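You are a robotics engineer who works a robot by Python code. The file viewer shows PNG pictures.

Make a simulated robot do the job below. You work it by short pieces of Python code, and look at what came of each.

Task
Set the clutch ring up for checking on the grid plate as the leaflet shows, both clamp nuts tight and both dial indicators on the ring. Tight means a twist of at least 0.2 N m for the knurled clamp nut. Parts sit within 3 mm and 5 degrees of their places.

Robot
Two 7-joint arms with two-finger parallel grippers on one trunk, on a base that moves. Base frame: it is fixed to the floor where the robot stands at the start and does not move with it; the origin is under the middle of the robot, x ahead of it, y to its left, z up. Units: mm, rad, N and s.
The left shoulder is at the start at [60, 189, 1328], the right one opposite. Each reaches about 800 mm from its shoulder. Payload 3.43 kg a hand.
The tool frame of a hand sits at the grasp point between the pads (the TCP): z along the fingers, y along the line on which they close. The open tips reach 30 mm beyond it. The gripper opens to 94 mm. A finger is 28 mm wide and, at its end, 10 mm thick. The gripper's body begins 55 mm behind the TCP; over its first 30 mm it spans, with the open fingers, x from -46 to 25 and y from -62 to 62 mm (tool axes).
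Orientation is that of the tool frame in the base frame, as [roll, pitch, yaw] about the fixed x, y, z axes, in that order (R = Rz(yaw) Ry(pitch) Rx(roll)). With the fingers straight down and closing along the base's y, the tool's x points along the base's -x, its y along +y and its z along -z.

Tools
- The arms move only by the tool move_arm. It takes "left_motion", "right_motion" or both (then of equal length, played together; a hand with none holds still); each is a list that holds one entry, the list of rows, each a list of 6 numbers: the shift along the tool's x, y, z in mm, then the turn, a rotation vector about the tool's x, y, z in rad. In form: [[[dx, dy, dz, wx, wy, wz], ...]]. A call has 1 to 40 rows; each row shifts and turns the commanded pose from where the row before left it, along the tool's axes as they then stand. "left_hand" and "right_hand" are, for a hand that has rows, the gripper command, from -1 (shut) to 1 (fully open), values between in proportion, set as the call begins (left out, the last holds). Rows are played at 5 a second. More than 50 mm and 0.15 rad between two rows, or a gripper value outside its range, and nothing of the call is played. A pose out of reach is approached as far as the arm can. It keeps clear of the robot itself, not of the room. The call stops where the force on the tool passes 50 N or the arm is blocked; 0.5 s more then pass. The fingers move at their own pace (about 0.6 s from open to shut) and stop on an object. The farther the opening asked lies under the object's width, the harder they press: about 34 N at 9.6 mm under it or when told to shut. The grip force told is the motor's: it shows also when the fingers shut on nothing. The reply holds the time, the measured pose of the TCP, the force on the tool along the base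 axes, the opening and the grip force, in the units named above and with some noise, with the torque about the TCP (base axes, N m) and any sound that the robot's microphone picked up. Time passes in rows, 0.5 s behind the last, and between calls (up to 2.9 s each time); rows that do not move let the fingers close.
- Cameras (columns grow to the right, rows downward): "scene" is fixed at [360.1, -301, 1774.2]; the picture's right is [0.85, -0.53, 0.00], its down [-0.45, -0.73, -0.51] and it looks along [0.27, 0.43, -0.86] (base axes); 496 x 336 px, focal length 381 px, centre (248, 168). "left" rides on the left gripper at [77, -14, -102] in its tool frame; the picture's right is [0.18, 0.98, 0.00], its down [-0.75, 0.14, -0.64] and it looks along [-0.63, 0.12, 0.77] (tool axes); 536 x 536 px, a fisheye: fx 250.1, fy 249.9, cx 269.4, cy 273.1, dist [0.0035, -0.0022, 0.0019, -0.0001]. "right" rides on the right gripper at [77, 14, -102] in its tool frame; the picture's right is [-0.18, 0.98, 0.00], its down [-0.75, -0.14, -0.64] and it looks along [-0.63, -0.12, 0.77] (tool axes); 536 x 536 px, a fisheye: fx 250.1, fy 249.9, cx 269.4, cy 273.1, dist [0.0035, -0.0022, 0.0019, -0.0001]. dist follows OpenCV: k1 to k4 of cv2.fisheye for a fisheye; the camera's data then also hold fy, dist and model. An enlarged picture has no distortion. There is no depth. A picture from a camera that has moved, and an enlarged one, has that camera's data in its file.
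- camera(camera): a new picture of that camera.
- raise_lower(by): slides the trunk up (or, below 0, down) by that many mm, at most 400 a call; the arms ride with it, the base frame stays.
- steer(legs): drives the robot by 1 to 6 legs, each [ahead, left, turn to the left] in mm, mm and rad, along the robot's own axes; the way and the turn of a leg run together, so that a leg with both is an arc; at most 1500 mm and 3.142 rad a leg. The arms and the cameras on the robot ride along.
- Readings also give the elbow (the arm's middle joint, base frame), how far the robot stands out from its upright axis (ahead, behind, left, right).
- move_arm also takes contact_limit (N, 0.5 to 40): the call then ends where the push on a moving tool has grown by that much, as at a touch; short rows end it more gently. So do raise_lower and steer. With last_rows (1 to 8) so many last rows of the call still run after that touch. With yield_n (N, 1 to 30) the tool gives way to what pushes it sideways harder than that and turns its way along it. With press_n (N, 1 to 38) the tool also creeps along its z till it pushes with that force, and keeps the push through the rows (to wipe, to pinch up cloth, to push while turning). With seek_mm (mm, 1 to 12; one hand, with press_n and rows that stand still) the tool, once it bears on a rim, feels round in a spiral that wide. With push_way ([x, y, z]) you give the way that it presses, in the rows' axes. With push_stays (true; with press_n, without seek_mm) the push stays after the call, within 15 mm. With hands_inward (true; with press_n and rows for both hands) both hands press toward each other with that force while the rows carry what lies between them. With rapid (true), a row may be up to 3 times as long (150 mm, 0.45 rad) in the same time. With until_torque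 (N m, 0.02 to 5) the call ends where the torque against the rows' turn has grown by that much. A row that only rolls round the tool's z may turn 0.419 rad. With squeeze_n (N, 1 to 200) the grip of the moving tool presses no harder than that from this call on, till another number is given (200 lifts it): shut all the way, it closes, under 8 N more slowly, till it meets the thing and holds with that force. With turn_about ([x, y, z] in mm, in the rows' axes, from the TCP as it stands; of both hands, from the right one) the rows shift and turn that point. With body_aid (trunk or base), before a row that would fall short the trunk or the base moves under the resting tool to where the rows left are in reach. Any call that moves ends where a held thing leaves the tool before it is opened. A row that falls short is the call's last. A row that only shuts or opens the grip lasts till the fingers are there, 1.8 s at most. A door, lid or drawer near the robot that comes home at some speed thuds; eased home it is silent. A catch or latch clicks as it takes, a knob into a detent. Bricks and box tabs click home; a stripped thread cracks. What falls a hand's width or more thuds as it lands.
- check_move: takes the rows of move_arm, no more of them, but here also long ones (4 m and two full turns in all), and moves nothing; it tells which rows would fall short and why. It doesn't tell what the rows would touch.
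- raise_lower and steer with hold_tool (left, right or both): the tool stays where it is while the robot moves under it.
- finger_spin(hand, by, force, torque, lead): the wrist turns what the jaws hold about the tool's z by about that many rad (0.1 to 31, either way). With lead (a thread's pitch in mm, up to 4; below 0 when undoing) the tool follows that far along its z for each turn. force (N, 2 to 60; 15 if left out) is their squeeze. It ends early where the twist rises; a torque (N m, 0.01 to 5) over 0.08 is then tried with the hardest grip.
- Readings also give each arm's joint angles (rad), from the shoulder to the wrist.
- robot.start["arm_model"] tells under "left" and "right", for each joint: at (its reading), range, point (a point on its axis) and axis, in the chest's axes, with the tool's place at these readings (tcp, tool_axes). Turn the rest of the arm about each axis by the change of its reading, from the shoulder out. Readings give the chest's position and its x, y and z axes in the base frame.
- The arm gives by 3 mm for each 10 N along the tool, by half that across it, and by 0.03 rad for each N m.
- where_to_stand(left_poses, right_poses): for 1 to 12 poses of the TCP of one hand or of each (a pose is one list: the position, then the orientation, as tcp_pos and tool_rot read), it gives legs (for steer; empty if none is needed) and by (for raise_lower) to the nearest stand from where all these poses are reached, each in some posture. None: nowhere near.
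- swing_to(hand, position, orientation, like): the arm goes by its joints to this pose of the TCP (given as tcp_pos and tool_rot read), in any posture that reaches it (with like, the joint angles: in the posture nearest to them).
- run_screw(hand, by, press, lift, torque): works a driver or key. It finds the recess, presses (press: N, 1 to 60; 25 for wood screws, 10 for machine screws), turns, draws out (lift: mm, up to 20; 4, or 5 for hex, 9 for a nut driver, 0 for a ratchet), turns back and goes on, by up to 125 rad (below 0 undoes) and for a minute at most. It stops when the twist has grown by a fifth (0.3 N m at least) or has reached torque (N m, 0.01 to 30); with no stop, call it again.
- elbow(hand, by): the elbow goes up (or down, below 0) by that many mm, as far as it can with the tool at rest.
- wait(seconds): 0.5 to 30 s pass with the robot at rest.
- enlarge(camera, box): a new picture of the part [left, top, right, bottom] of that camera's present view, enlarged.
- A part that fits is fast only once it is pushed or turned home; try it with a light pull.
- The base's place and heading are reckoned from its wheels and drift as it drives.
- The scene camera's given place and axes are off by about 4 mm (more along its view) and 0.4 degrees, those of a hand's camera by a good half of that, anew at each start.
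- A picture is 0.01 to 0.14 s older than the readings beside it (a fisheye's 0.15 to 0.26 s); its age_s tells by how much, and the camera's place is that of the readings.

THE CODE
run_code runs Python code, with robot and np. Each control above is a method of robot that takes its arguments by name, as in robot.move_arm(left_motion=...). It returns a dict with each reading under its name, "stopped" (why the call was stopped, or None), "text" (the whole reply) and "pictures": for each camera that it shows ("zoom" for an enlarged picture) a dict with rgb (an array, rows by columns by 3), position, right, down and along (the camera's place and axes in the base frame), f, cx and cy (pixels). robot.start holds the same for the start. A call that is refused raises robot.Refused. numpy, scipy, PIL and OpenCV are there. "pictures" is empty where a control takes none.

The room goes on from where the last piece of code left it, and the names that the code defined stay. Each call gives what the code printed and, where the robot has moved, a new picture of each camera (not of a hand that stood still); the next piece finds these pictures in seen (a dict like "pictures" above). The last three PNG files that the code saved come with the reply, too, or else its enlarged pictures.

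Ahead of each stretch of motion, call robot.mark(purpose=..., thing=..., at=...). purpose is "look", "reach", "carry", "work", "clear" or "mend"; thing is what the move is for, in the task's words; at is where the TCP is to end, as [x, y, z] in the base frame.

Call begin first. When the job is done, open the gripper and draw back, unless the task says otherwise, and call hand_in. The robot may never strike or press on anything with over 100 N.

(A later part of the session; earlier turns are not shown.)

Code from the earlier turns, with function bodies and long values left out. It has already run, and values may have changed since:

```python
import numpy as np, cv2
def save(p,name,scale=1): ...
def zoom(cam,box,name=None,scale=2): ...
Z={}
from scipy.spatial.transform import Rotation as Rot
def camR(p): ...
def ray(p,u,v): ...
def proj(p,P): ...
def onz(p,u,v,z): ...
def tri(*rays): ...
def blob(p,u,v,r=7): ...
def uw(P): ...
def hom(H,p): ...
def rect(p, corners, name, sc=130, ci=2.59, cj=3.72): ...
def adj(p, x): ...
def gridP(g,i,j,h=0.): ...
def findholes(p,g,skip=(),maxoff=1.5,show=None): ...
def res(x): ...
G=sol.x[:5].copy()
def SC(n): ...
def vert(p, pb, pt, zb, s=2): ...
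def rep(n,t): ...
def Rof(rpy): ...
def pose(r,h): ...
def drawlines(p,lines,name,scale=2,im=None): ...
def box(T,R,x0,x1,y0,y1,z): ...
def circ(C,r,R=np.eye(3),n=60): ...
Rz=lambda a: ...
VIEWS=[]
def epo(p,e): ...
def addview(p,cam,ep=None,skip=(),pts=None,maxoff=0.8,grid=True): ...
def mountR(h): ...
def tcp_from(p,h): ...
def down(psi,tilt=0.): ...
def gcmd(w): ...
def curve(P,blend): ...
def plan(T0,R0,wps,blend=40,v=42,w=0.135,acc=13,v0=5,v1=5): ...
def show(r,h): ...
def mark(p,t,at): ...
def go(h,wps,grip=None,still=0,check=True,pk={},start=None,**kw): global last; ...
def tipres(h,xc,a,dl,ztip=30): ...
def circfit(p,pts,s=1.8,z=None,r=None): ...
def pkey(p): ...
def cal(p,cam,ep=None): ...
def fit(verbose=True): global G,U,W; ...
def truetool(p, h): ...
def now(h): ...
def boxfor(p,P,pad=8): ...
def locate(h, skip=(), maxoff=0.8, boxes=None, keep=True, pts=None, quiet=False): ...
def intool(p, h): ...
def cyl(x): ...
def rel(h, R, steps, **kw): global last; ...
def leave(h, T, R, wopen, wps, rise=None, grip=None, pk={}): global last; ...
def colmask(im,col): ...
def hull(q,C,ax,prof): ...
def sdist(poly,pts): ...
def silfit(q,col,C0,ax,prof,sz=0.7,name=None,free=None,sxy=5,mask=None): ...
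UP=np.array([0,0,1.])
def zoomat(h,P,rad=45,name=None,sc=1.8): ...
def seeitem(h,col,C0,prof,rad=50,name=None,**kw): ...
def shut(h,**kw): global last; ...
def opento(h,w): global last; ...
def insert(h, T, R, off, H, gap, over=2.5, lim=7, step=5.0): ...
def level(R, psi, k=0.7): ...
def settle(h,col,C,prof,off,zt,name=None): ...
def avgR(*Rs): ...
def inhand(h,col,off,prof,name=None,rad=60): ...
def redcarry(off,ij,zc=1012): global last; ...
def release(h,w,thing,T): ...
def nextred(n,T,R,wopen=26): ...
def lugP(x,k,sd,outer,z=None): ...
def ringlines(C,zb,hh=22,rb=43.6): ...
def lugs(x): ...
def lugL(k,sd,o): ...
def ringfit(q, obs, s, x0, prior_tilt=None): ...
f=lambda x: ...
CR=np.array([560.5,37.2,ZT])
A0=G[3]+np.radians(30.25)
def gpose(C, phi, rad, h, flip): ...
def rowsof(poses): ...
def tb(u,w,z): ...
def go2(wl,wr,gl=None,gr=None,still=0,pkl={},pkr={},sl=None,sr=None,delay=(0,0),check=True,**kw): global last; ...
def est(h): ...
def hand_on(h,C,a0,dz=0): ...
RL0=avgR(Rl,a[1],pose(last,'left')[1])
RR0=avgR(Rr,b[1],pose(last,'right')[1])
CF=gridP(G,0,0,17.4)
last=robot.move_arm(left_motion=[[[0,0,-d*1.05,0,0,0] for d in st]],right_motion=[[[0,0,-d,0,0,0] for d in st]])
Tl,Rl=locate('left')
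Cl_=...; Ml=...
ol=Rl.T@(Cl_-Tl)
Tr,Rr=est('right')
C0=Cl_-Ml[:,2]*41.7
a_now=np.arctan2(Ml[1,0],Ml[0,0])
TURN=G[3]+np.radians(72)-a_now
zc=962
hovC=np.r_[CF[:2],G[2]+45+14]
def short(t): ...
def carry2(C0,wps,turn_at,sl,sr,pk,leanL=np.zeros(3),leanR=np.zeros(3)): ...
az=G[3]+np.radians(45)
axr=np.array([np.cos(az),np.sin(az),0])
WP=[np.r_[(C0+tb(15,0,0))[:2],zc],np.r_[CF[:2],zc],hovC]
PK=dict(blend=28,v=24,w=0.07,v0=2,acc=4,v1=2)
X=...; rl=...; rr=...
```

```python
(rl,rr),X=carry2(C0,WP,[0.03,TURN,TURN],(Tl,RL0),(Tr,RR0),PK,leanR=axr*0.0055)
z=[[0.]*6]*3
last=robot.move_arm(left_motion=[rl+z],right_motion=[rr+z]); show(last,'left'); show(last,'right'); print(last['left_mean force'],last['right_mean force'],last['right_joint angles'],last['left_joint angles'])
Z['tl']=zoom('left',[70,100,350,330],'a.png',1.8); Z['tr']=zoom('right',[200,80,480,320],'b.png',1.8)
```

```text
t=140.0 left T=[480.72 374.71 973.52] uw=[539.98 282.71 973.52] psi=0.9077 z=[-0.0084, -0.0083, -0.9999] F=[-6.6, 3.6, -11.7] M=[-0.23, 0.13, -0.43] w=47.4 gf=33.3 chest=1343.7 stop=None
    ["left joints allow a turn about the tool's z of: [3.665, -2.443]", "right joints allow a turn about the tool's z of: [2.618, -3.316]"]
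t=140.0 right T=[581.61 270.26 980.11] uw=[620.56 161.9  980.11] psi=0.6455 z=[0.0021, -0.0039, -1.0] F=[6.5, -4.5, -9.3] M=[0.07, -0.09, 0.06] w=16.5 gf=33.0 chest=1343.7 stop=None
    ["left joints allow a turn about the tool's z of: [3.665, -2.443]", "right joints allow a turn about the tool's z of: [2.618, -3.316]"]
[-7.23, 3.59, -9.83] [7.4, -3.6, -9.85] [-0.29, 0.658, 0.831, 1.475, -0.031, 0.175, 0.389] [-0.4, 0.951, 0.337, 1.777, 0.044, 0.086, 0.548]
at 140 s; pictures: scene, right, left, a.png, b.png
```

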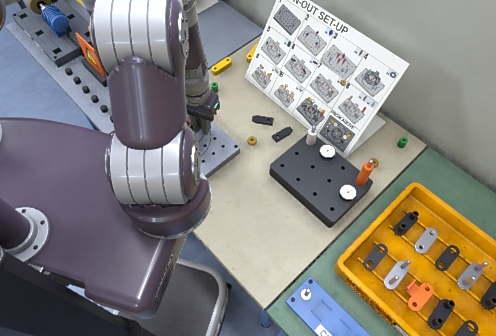

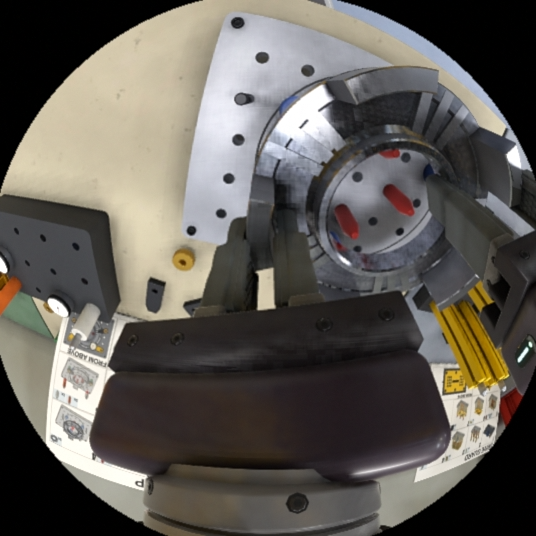

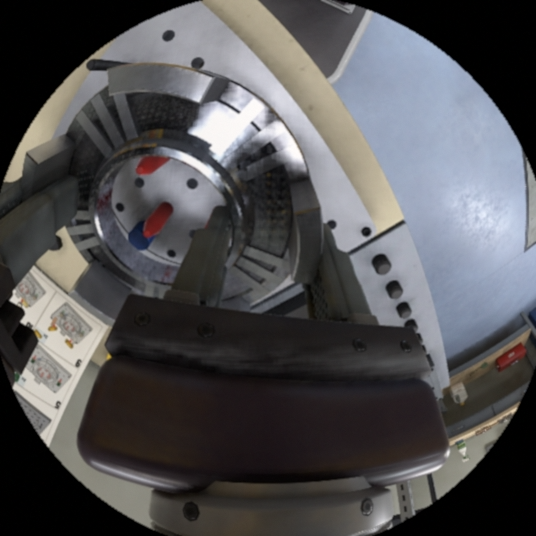

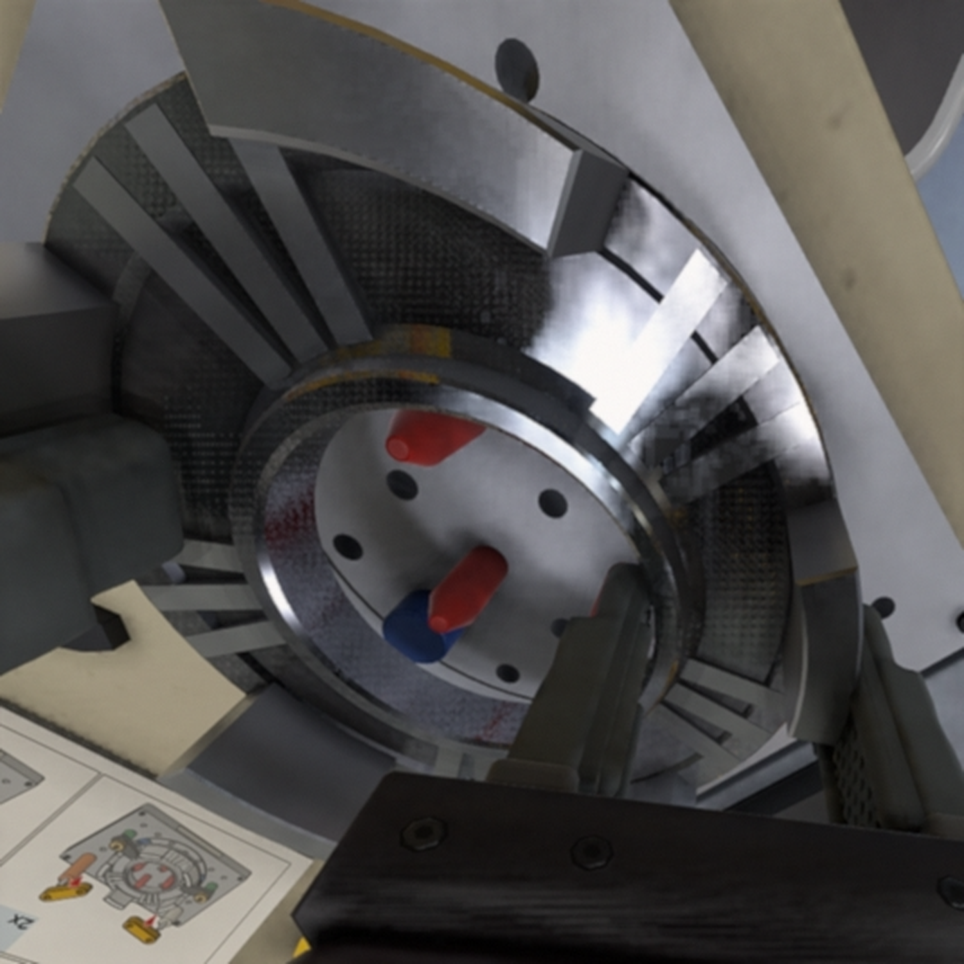

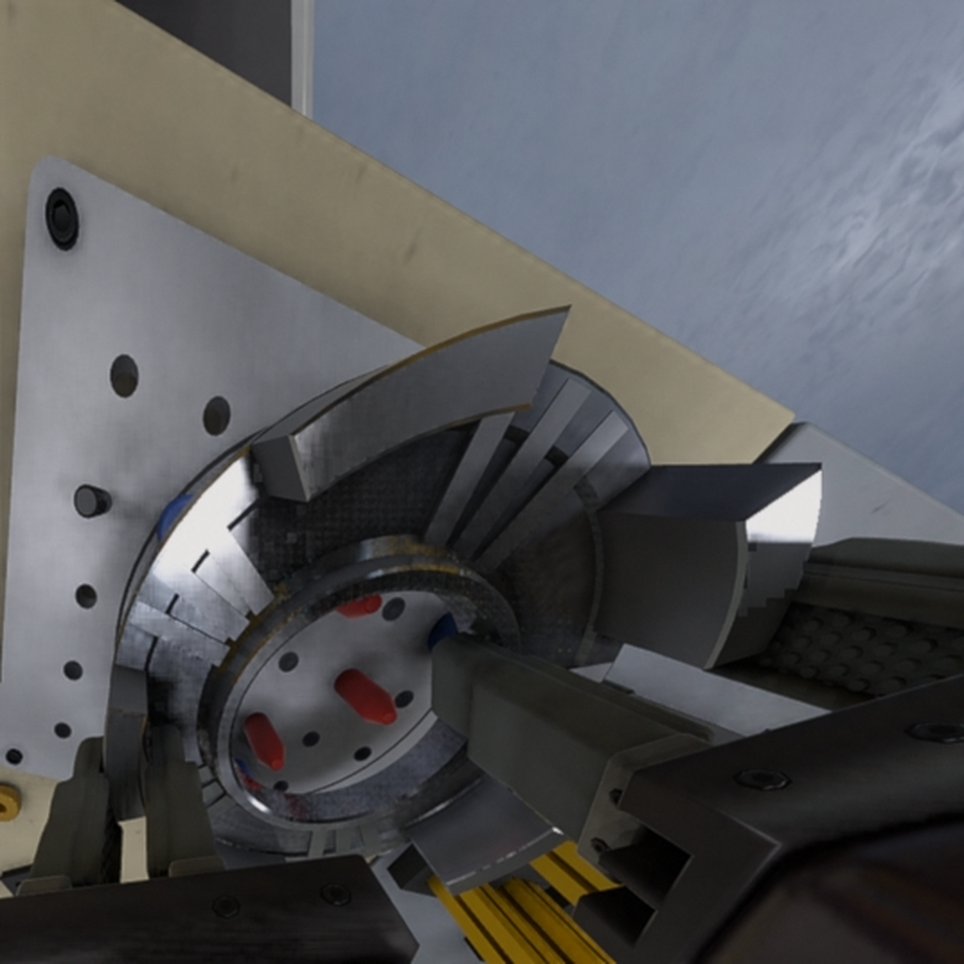

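```python
Tl,Rl=locate('left',boxes=[[100,120,230,270],[120,15,260,100],[290,190,400,280]]); Tr,Rr=locate('right',boxes=[[180,30,330,250],[320,140,450,270]])
Cl_,Ml=ringfit(cal(Z['tl'],'left'),[(2,1,0,(210,132)),(2,-1,1,(577,149)),(2,-1,0,(549,256)),(1,1,1,(858,567)),(1,1,0,(795,581)),(1,-1,1,(836,746)),(1,-1,0,(786,739)),(4,-1,1,(155,782)),(4,-1,0,(186,769)),(4,1,1,(326,866))],1.8,np.r_[CF[:2],980,0,0,A0+TURN])
Cr_,Mr=ringfit(cal(Z['tr'],'right'),[(2,-1,1,(571,305)),(2,-1,0,(529,407)),(2,1,1,(292,435)),(2,1,0,(308,501)),(3,-1,1,(108,709)),(3,-1,0,(147,716)),(0,-1,1,(453,897)),(1,1,1,(822,463)),(1,1,0,(742,521)),(1,-1,0,(708,669))],1.8,np.r_[CF[:2],980,0,0,A0+TURN])
for C_,M_ in ((Cl_,Ml),(Cr_,Mr)): print('underside centre - seat',C_-M_[:,2]*41.7-CF)
```

```text
holes [4, 5, 0] rms 0.32 dv [ 0.8  -0.76 -0.79] [-1.12  1.43  0.51] T [479.4  374.3  973.74] z [-0.0092, -0.0066, -0.9999] psi 0.9082
holes [8, 5] rms 0.21 dv [-1.11  0.18 -0.65] [-1.13  0.49  0.28] T [581.92 269.26 980.82] z [0.0029, -0.0029, -1.0] psi 0.6456
ring centre [531.75 333.82 980.19] axis [0.0318, 0.0126, 0.9994] lug0 at 71.66 deg rms 1.36
ring centre [531.81 333.59 980.46] axis [0.0357, 0.025, 0.9991] lug0 at 71.56 deg rms 1.19
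underside centre - seat [-1.3  -0.16 44.95]
underside centre - seat [-1.41 -0.91 45.24]
at 140 s; pictures: 494_zoom.png, 496_zoom.png, 497_zoom.png
```

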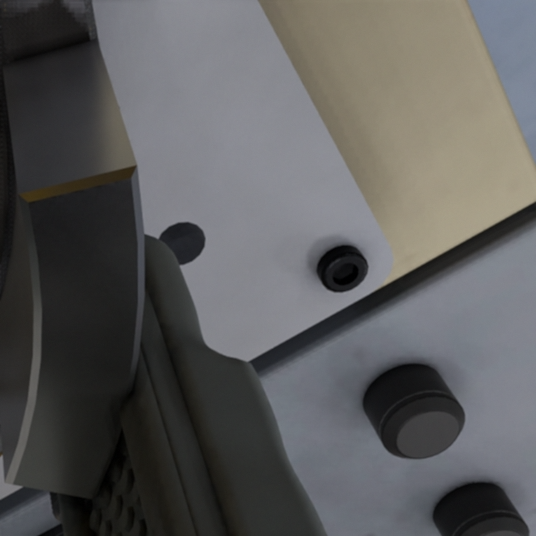

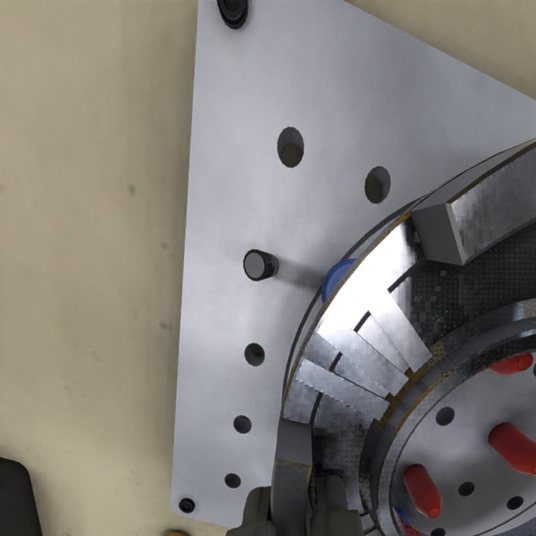

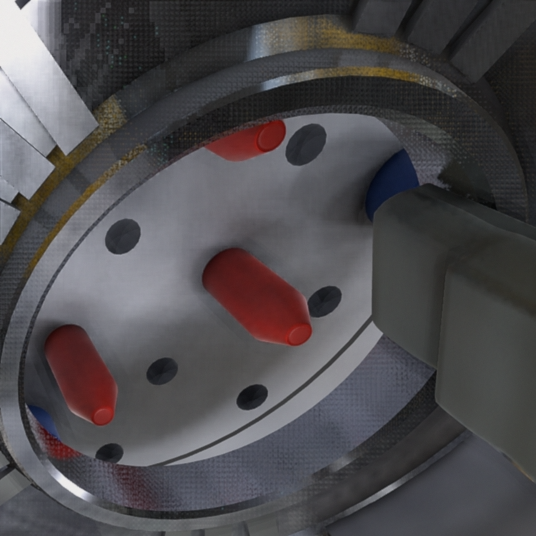

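```python
C0=(Cl_-Ml[:,2]*41.7+Cr_-Mr[:,2]*41.7)/2
Qc=Rot.from_rotvec([0.017,-0.031,0.006])
zs=[2,6,10,14,18,22,25,28,31,34,37,40,42.5,45,47,49,51]; fr=np.clip(np.arange(1,len(zs)+1)/4,0,1)
dl=(Tl-Tr); dl[2]=0; dl/=np.linalg.norm(dl)
def seqfor(T,R,sg):
    out=[(T,R)]
    for z_,f_ in zip(zs,fr):
        q=Rot.from_rotvec(Qc.as_rotvec()*f_).as_matrix(); c=C0+np.r_[(CF-C0)[:2]*f_*0.8,-z_]
        out.append((c+q@(T-C0)+sg*dl*1.2*f_,q@R))
    return rowsof(out)
rl=seqfor(Tl,Rl,1); rr=seqfor(Tr,Rr,-1)
t=robot.check_move(left_motion=[rl],right_motion=[rr])['text']; print(t)
assert 'every row' in t
last=robot.move_arm(left_motion=[rl],right_motion=[rr],contact_limit=12); show(last,'left'); show(last,'right')
Z['tl']=zoom('left',[70,100,350,330],'a.png',1.8); Z['tr']=zoom('right',[200,80,480,320],'b.png',1.8)
```

```text
every row is in reach
t=143.7 left T=[481.41 376.19 930.94] uw=[540.92 284.05 930.94] psi=0.9164 z=[0.031, 0.0139, -0.9994] F=[-0.1, -3.2, -9.3] M=[-0.12, -0.17, -0.2] w=48.0 gf=33.1 chest=1342.8 stop=stopped in row 16 (right hand): the force on the tool changed by as much as was asked; the commanded pose now lies on the row's line, as far along as the tool got
    ["left joints allow a turn about the tool's z of: [6.283, -2.269]", "right joints allow a turn about the tool's z of: [2.443, -6.109]", "stopped in row 16 (right hand): the force on the tool changed by as much as was asked; the commanded pose now lies on the row's line, as far along as the tool got"]
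t=143.7 right T=[583.09 272.09 940.03] uw=[622.35 163.43 940.03] psi=0.6455 z=[0.0287, 0.024, -0.9993] F=[-0.5, 2.3, -8.1] M=[0.02, -0.01, -0.04] w=16.4 gf=33.9 chest=1342.8 stop=stopped in row 16 (right hand): the force on the tool changed by as much as was asked; the commanded pose now lies on the row's line, as far along as the tool got
    ["left joints allow a turn about the tool's z of: [6.283, -2.269]", "right joints allow a turn about the tool's z of: [2.443, -6.109]", "stopped in row 16 (right hand): the force on the tool changed by as much as was asked; the commanded pose now lies on the row's line, as far along as the tool got"]
at 144 s; pictures: scene, right, left, a.png, b.png
```

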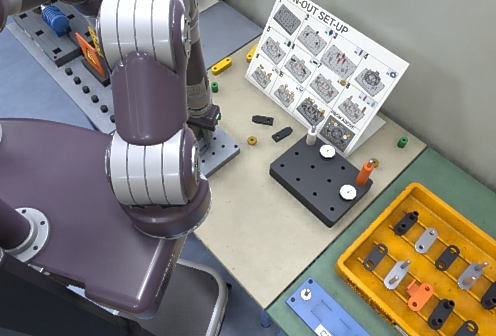

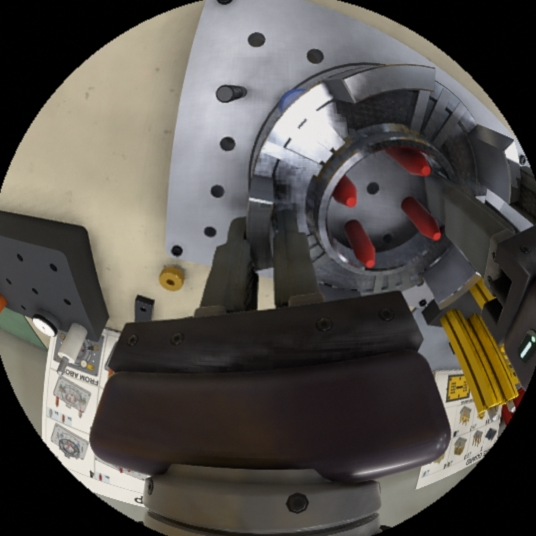

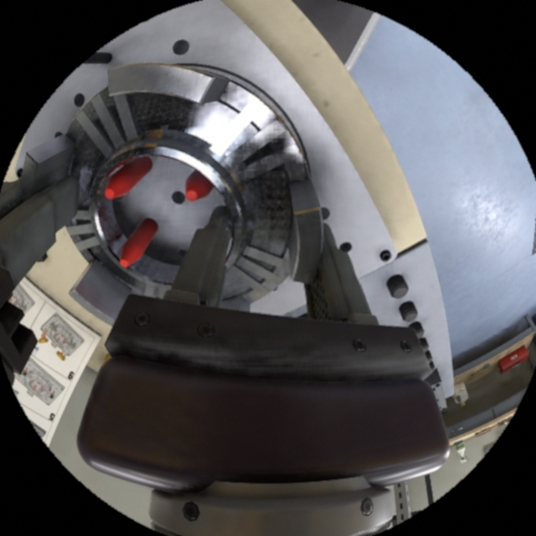

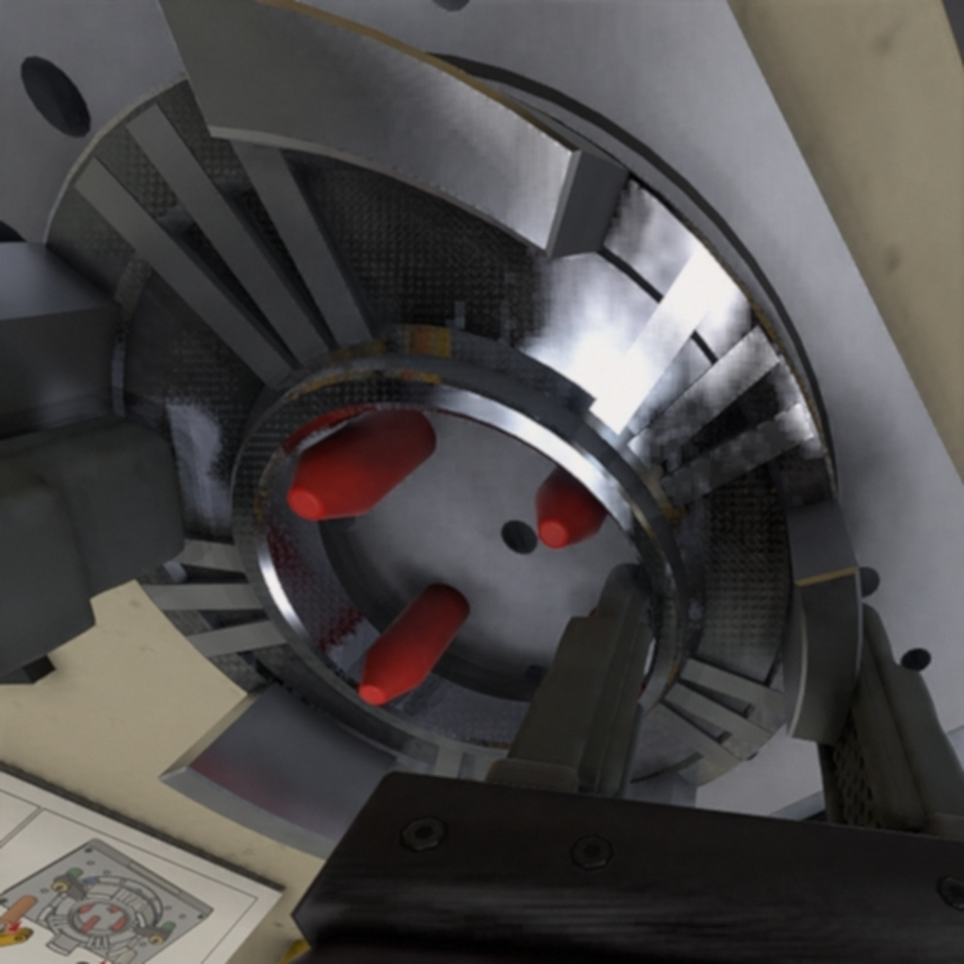

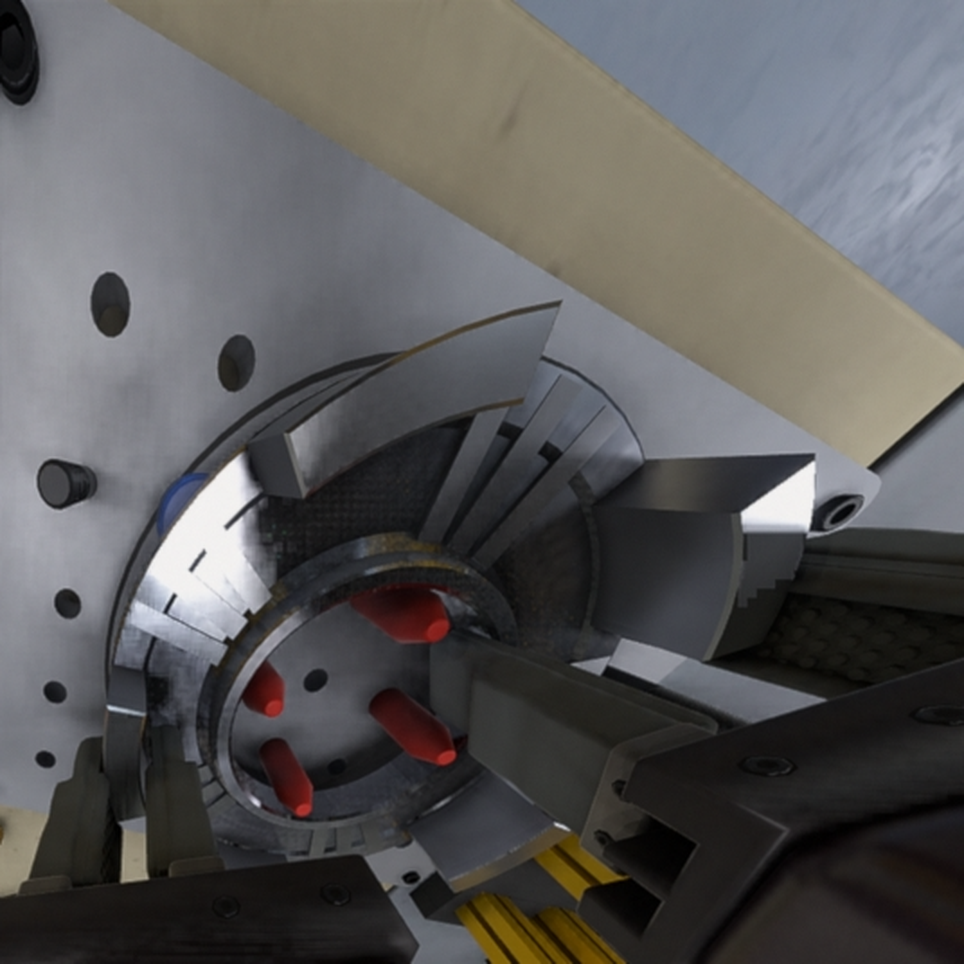

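```python
Tl,Rl=locate('left',boxes=[[60,30,260,160],[150,170,200,220],[300,190,400,280]]); Tr,Rr=locate('right',boxes=[[190,20,330,250],[345,160,405,215]])
Cl_,Ml=ringfit(cal(Z['tl'],'left'),[(2,1,0,(209,133)),(2,-1,1,(577,149)),(2,-1,0,(549,256)),(1,1,1,(858,568)),(1,1,0,(795,581)),(1,-1,1,(836,746)),(1,-1,0,(786,739)),(4,-1,1,(159,779)),(4,-1,0,(188,767)),(4,1,1,(327,862))],1.8,np.r_[CF[:2],940,0,0,A0+TURN])
Cr_,Mr=ringfit(cal(Z['tr'],'right'),[(2,-1,1,(562,300)),(2,-1,0,(522,402)),(2,1,1,(286,432)),(2,1,0,(303,498)),(3,-1,1,(107,707)),(3,-1,0,(145,715)),(0,-1,1,(452,893)),(1,1,1,(815,453)),(1,1,0,(736,513)),(1,-1,0,(704,661))],1.8,np.r_[CF[:2],940,0,0,A0+TURN])
for C_,M_ in ((Cl_,Ml),(Cr_,Mr)): print('underside centre - seat',C_-M_[:,2]*41.7-CF)
```

```text
holes [5, 1, 1] rms 6.01 dv [0.15 1.   1.17] [10.02 -0.86  7.62] T [481.59 376.68 929.91] z [0.0226, 0.0069, -0.9997] psi 0.9101
holes [6, 0] rms 0.08 dv [-0.8  -0.47  0.99] [ 0.01 -2.92  1.2 ] T [583.89 271.18 938.97] z [0.0293, 0.0227, -0.9993] psi 0.6427
ring centre [533.8  336.26 937.09] axis [0.0078, 0.0039, 1.0] lug0 at 71.73 deg rms 1.38
ring centre [533.38 334.98 937.69] axis [0.0077, 0.0053, 1.0] lug0 at 71.84 deg rms 1.28
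underside centre - seat [1.74 2.64 1.83]
underside centre - seat [1.33 1.3  2.43]
at 144 s; pictures: 508_zoom.png, 510_zoom.png, 511_zoom.png
```

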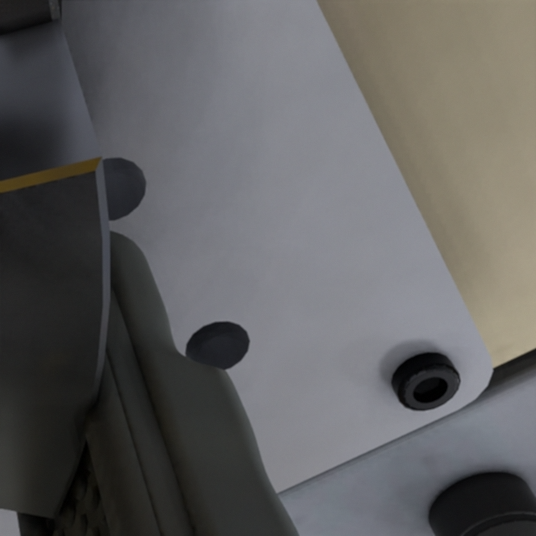

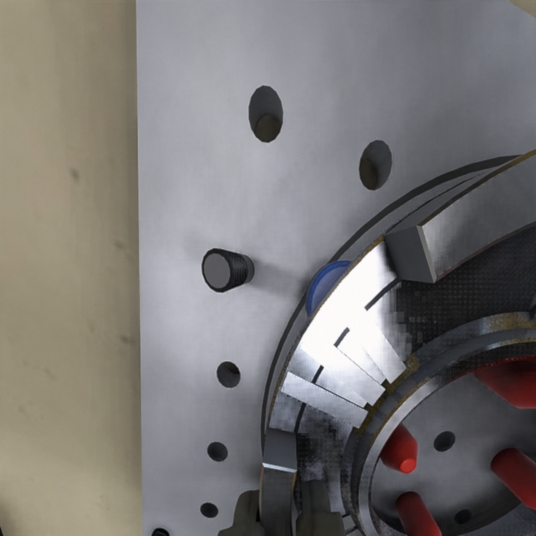

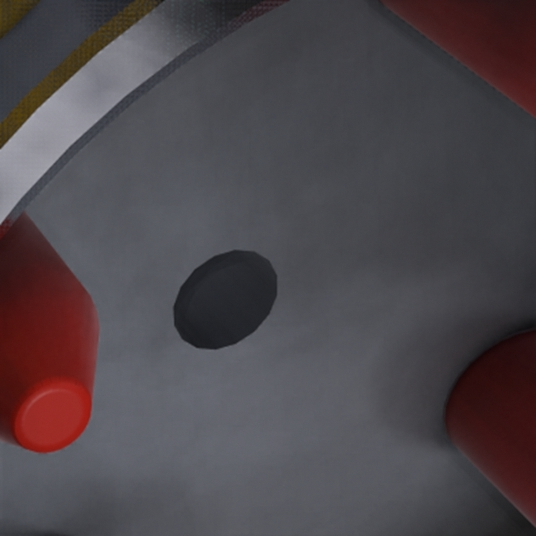

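```python
del VIEWS[-5:]
Rl=pose(last,'left')[1]; Rr=pose(last,'right')[1]
st=[[-0.4,-0.4,-2],[-0.3,-0.3,-2],[0,0,-1.2],[0,0,0],[0,0,0]]
mk=lambda R:[[float(a) for a in np.r_[R.T@np.array(d,float),0,0,0]] for d in st]
last=robot.move_arm(left_motion=[mk(Rl)],right_motion=[mk(Rr)]); show(last,'left'); show(last,'right')
fl,fr_=last['left_ft_force'][2],last['right_ft_force'][2]
if fl+fr_>-5:
    mark('clear','clutch ring',np.array(last['right_tcp_pos'])+[0,0,60])
    last=robot.move_arm(left_motion=[[[0.]*6]],right_motion=[[[0.]*6]],left_hand=gcmd(58),right_hand=gcmd(29)); show(last,'left'); show(last,'right')
Z['tl']=zoom('left',[70,100,350,330],'a.png',1.8); Z['tr']=zoom('right',[200,80,480,320],'b.png',1.8)
```

```text
t=144.8 left T=[481.04 374.9  929.32] uw=[540.33 282.84 929.32] psi=0.9179 z=[0.0313, 0.0134, -0.9994] F=[-0.7, -0.8, 8.4] M=[-0.19, -0.14, -0.22] w=48.0 gf=33.0 chest=1343.3 stop=None
    ["left joints allow a turn about the tool's z of: [6.283, -2.269]", "right joints allow a turn about the tool's z of: [2.443, -6.109]"]
t=144.8 right T=[583.82 271.44 939.21] uw=[622.94 162.66 939.21] psi=0.6418 z=[0.0296, 0.0271, -0.9992] F=[2.7, 4.1, 6.3] M=[0.01, 0.11, -0.03] w=16.4 gf=33.9 chest=1343.3 stop=None
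    ["left joints allow a turn about the tool's z of: [6.283, -2.269]", "right joints allow a turn about the tool's z of: [2.443, -6.109]"]
t=147.3 left T=[480.77 374.37 931.36] uw=[539.97 282.36 931.36] psi=0.9205 z=[0.0334, 0.0102, -0.9994] F=[0.2, -0.3, -0.3] M=[0.0, 0.0, -0.01] w=57.7 gf=0.1 chest=1343.0 stop=None
    ["left joints allow a turn about the tool's z of: [6.283, -2.269]", "right joints allow a turn about the tool's z of: [2.443, -6.109]"]
t=147.3 right T=[583.9  269.72 939.34] uw=[622.72 160.96 939.34] psi=0.6428 z=[0.0308, 0.0253, -0.9992] F=[0.2, 0.5, 0.4] M=[0.03, 0.05, 0.0] w=29.5 gf=0.0 chest=1343.0 stop=None
    ["left joints allow a turn about the tool's z of: [6.283, -2.269]", "right joints allow a turn about the tool's z of: [2.443, -6.109]"]
at 147 s; pictures: scene, right, left, a.png, b.png
```

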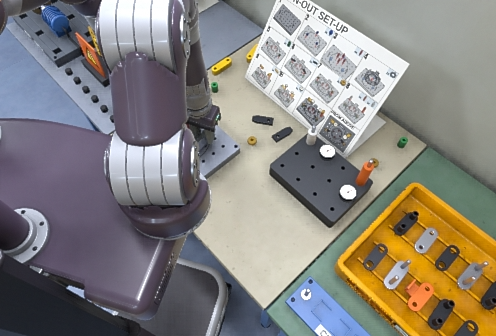

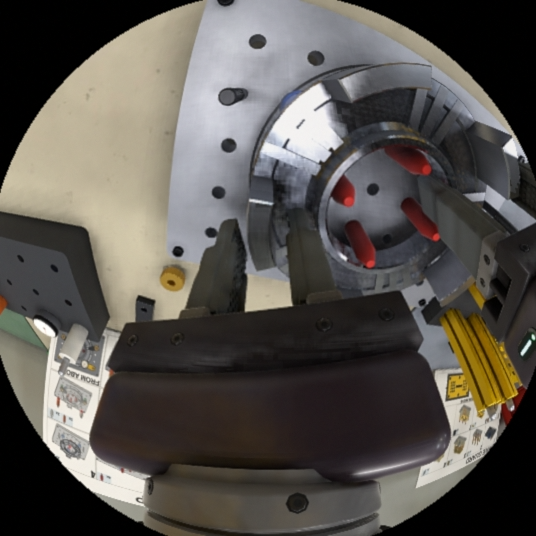

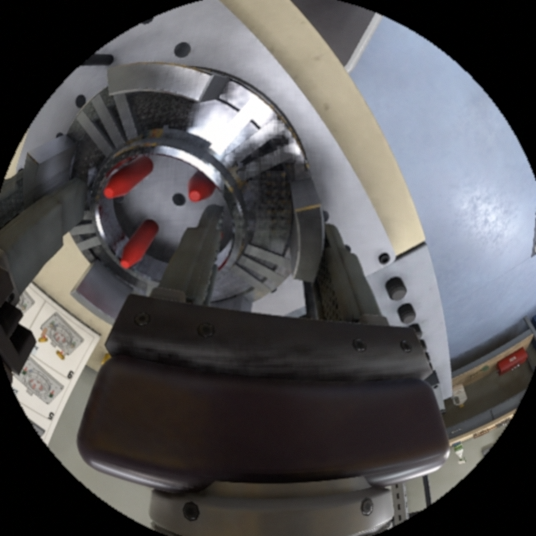

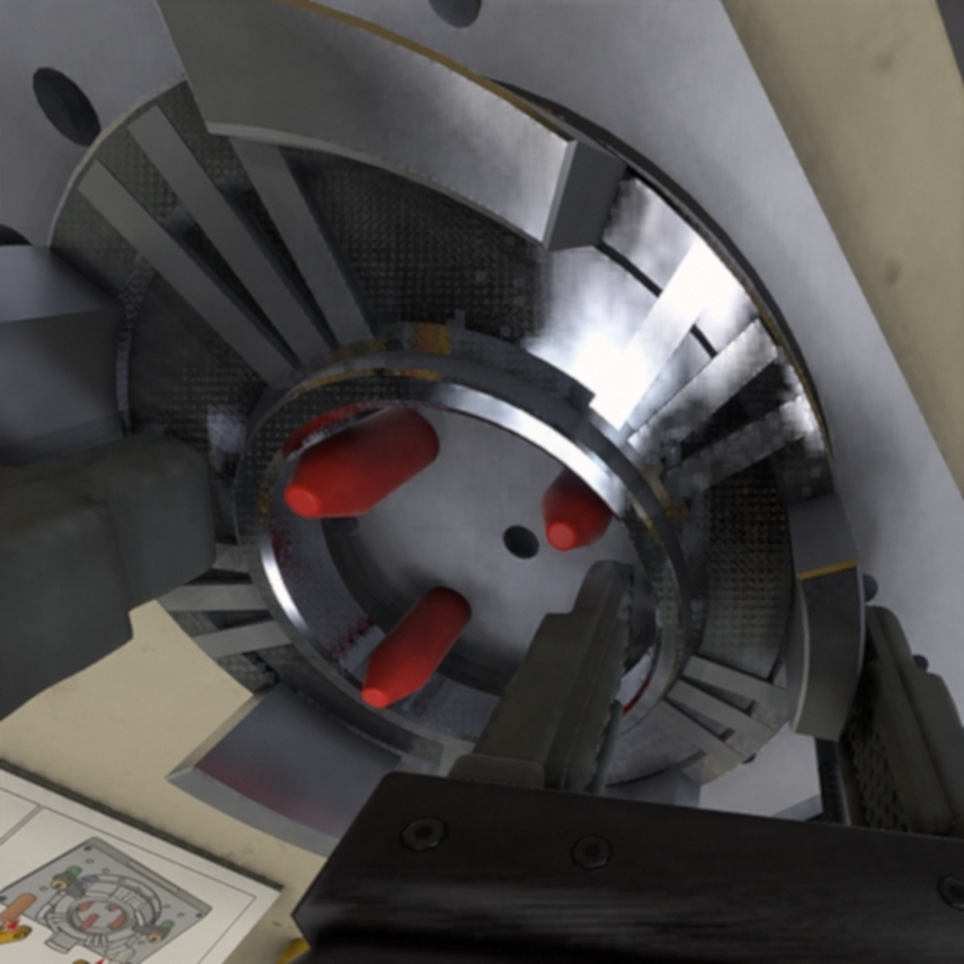

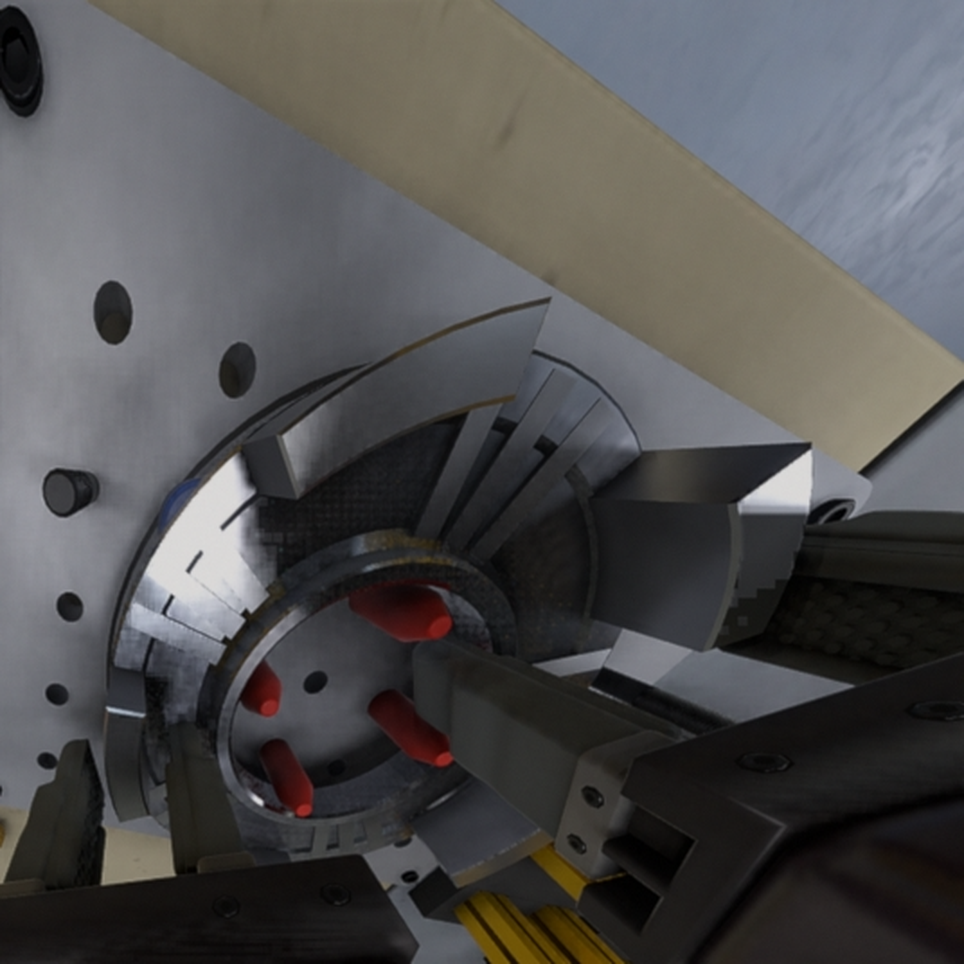

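```python
ZT=851.2; ZR=894.3
sc2=lambda n: cal(Z[n],'scene')
GRN=[(10.5,0),(10.5,27)]
for n,zn,C in [('G2','g2',(1058,-15)),('G1','far',(712,452))]:
    x=silfit(sc2(zn),'green',np.r_[C,ZT],UP,GRN,sz=0.05,sxy=20,free=([10.5,27],lambda v:[(v[0],0),(v[0],v[1])])); print(n,x,uw(x[0][:3])); globals()[n]=x[0][:3]
for n,zn,px,h in [('G2top','g2',(725,144),27),('G1top','far',(206,513),27),('nut1','str',(216,424),16),('nut2','g2',(366,408),16),('s1hole','str',(418,185),9),('s2hole','str',(532,379),9)]:
    X=onz(sc2(zn),(px[0]+.5)/2,(px[1]+.5)/2,ZT+h); print(n,X,uw(X))
X,er=tri(ray(sc2('str'),216.5/2,424.5/2),ray(cal(Z['h1'],'right'),869/1.8,644/1.8),ray(cal(Z['rg1b'],'right'),688/1.8,176/1.8)); print('nut1 top',X,er)
X,er=tri(ray(sc2('str'),532.5/2,379.5/2),ray(cal(Z['h1'],'right'),629/1.8,711/1.8),ray(cal(Z['rg1b'],'right'),680/1.8,452/1.8)); print('strap2 hole',X,er)
X,er=tri(ray(sc2('g2'),366.5/2,408.5/2),ray(cal(Z['R1rack'],'right'),565/1.8,700/1.8),ray(cal(Z['h2w'],'right'),478/1.8,673/1.8)); print('nut2 top',X,uw(X),er)
X,er=tri(ray(sc2('g2'),725.5/2,144.5/2),ray(cal(Z['R1rack'],'right'),569/1.8,843/1.8),ray(cal(Z['h2w'],'right'),428/1.8,752/1.8)); print('green2 top',X,uw(X),er)
pl=cal(zoom('scene',[335,55,420,165],'a.png',2),'scene'); Z['leafR']=pl
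print('leaflet foot',uw(onz(sc2('g2'),18/2,368/2,ZT)))
```

```text
G2 (array([1059.47,  -21.51,  851.2 ,   10.08,   28.47]), 0.99, 0.59) [1038.55 -210.62  851.2 ]
G1 (array([716.28, 450.57, 851.2 ,   9.83,  28.4 ]), 0.98, 0.52) [785.3  315.22 851.2 ]
G2top [1059.82  -21.55  878.2 ] [1038.88 -210.72  878.2 ]
G1top [716.62 450.26 878.2 ] [785.59 314.86 878.2 ]
nut1 [705.37 219.47 867.2 ] [733.24  89.8  867.2 ]
nut2 [946.87 -26.69 867.2 ] [ 926.84 -195.57  867.2 ]
s1hole [787.91 255.71 860.2 ] [820.93 110.7  860.2 ]
s2hole [778.   193.39 860.2 ] [800.05  51.15 860.2 ]
nut1 top [705.37 218.06 868.34] [np.float64(0.8384969677966921), np.float64(0.3255794346834842), np.float64(0.6926841776780208)]
strap2 hole [777.22 192.28 861.42] [np.float64(0.4172781577767789), np.float64(0.24813310443974654), np.float64(0.24364820595612852)]
nut2 top [947.71 -26.11 864.66] [ 927.77 -195.16  864.66] [np.float64(0.6811179276307674), np.float64(0.6208108159257452), np.float64(0.4716000558123513)]
green2 top [1060.31  -21.24  876.54] [1039.42 -210.5   876.54] [np.float64(0.6384472304100246), np.float64(0.6858596819811427), np.float64(0.5893808371103342)]
leaflet foot [ 887.36 -129.65  851.2 ]
at 147 s; pictures: a.png
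```

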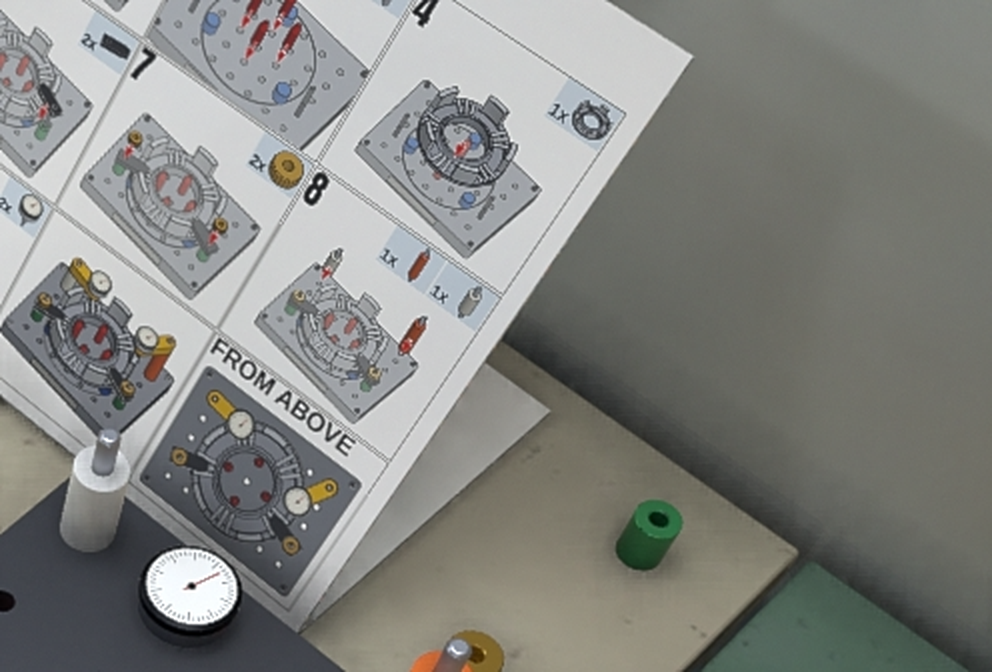

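```python
G2=np.array([1060.0,-21.4,ZT]); G1=np.array([716.4,450.4,ZT])
def tiltgrasp(C,psi,al,tipz,fwd):
    R=down(psi,al); f=np.array([np.cos(psi),np.sin(psi),0]); return C+f*fwd+[0,0,tipz]-30*R[:,2],R
DROP=125
gp,Rg=tiltgrasp(G2,G[3],np.radians(24),10.5,4)
sl=est('left'); sr=est('right'); up=np.array([0,0,DROP])
park=tb(396,432,1105)
wl=[(sl[0]+[-2,-1,85],None),(tb(470,360,1150),down(0.715)),(park+up,None)]
wr=[(sr[0]+[-2,-2,85],None),(tb(780,-90,1170),down(G[3]+0.1,0.2)),(tb(930,-212,1150),Rg),(gp+up+[0,0,45],None)]
a=plan(*sl,wl,blend=30)[0]; b=plan(*sr,wr,blend=[30,70,60],v1=3,acc=11)[0]; n=max(len(a),len(b)); a+=[[0.]*6]*(n-len(a)); b+=[[0.]*6]*(n-len(b))
ex=rowsof([(gp+[0,0,45],Rg),(gp,Rg)])
print(n,robot.check_move(left_motion=[a+[[0.]*6]],right_motion=[b+ex])['text'])
```

```text
21 every row is in reach
at 147 s; pictures: scene
```

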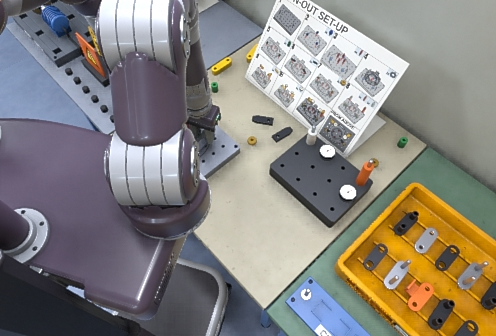

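```python
mark('reach','green sleeve',gp)
last=robot.move_arm(left_motion=[a],right_motion=[b]); show(last,'left'); T,R=show(last,'right'); print('err',T-(gp+up+[0,0,45]),Rot.from_matrix(Rg.T@R).as_rotvec()*1000)
p=zoom('right',[170,120,420,330],'a.png',1.6)
q=cal(p,'right')
_=drawlines(q,[([tb(887,-130,ZT),tb(1040,-130,1108)],(255,0,0)),(circ(G2+[0,0,27.5],10),(255,255,0))],'a.png',1.6)
```

```text
t=152.6 left T=[ 315.44  494.19 1223.19] uw=[ 398.73  429.82 1223.19] psi=0.7212 z=[-0.0043, 0.0048, -1.0] F=[-0.4, 0.4, -0.7] M=[0.02, 0.02, -0.01] w=57.7 gf=0.1 chest=1343.1 stop=None
    ["left joints allow a turn about the tool's z of: [2.793, -3.142]", "right joints allow a turn about the tool's z of: [3.316, -2.618]"]
t=152.6 right T=[1053.16  -23.06 1054.84] uw=[1032.06 -211.02 1054.84] psi=0.1815 z=[0.3999, 0.065, -0.9143] F=[-0.5, 0.3, -0.1] M=[0.01, 0.01, 0.01] w=29.5 gf=0.1 chest=1343.1 stop=None
    ["left joints allow a turn about the tool's z of: [2.793, -3.142]", "right joints allow a turn about the tool's z of: [3.316, -2.618]"]
err [ 1.23 -0.2  -4.27] [ 7.59  1.83 -5.26]
at 153 s; pictures: scene, right, left, a.png
```

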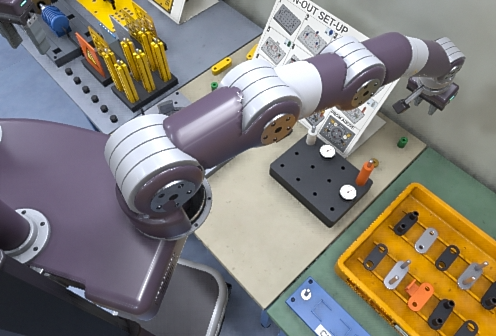

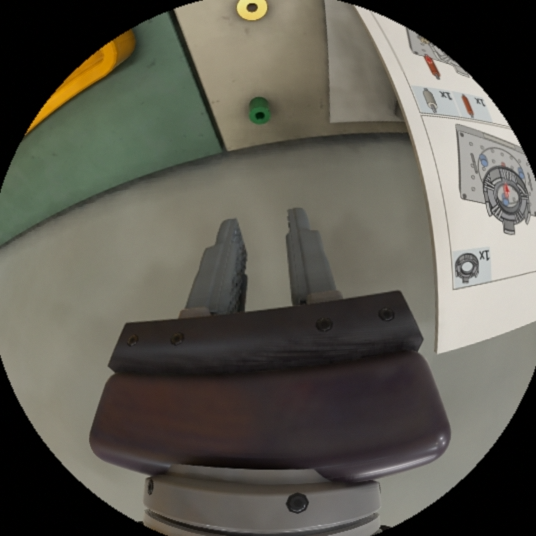

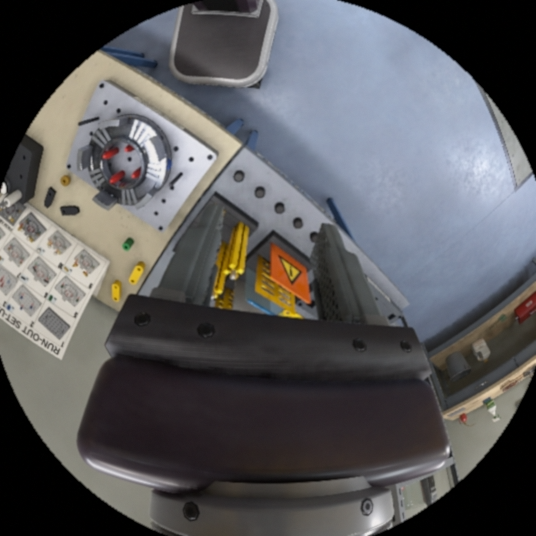

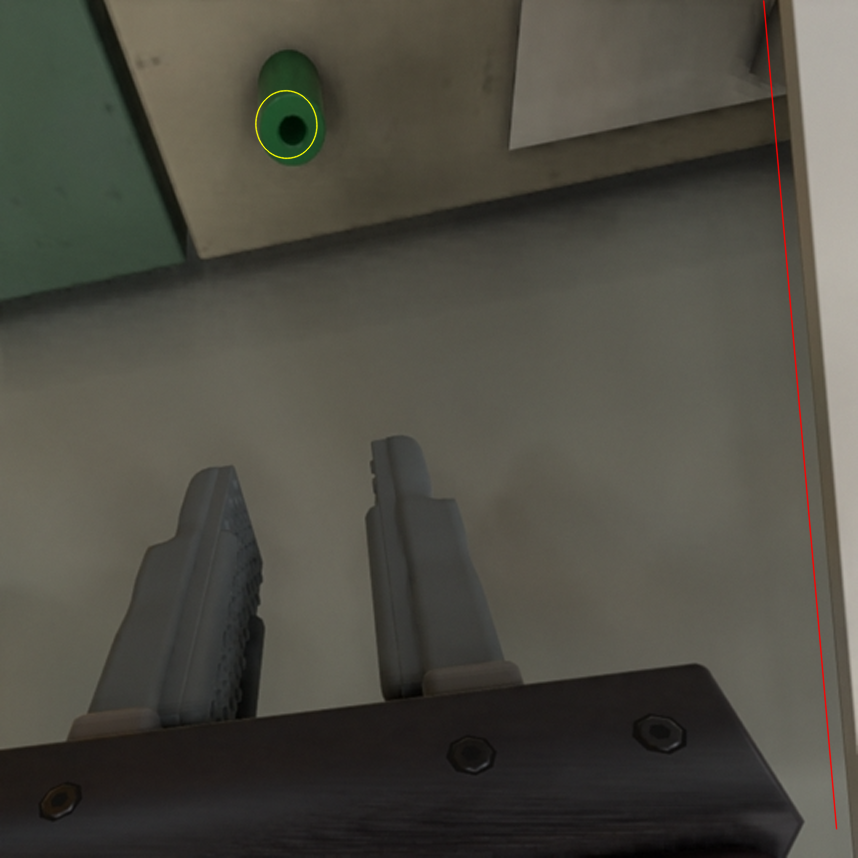

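```python
last=robot.raise_lower(by=-122); T,R=show(last,'right'); show(last,'left')
GRN=[(10.0,0),(10.0,27.6)]
x,off,u=seeitem('right','green',G2,GRN,rad=50,sz=0.1,name='a.png',free=([10,27.6],lambda v:[(v[0],0),(v[0],v[1])]))
locate('left',skip=[(0,3)])
Z['L2']=zoom('left',[55,70,225,230],'b.png',1.8)
```

```text
t=154.6 right T=[1052.    -25.31  931.97] uw=[1030.52 -213.02  931.97] psi=0.1777 z=[0.4005, 0.0632, -0.9141] F=[0.2, -0.2, -0.1] M=[0.02, 0.02, -0.03] w=29.5 gf=0.0 chest=1221.4 stop=None
t=154.6 left T=[ 315.83  493.22 1101.67] uw=[ 398.94  428.79 1101.67] psi=0.7208 z=[-0.0026, 0.0033, -1.0] F=[-0.4, 0.3, 0.2] M=[0.0, 0.03, -0.04] w=57.7 gf=0.1 chest=1221.4 stop=None
item [1058.54  -21.31  851.2    10.05   27.82] in tool [26.2   3.53 76.71] fit 0.8 0.64
holes [7] rms 0.14 dv [ 0.31  0.08 -0.19] [-0.89  0.34  0.3 ] T [ 315.57  493.46 1101.94] z [-0.0024, 0.0042, -1.0] psi 0.7208
at 155 s; pictures: scene, right, left, a.png, b.png
```

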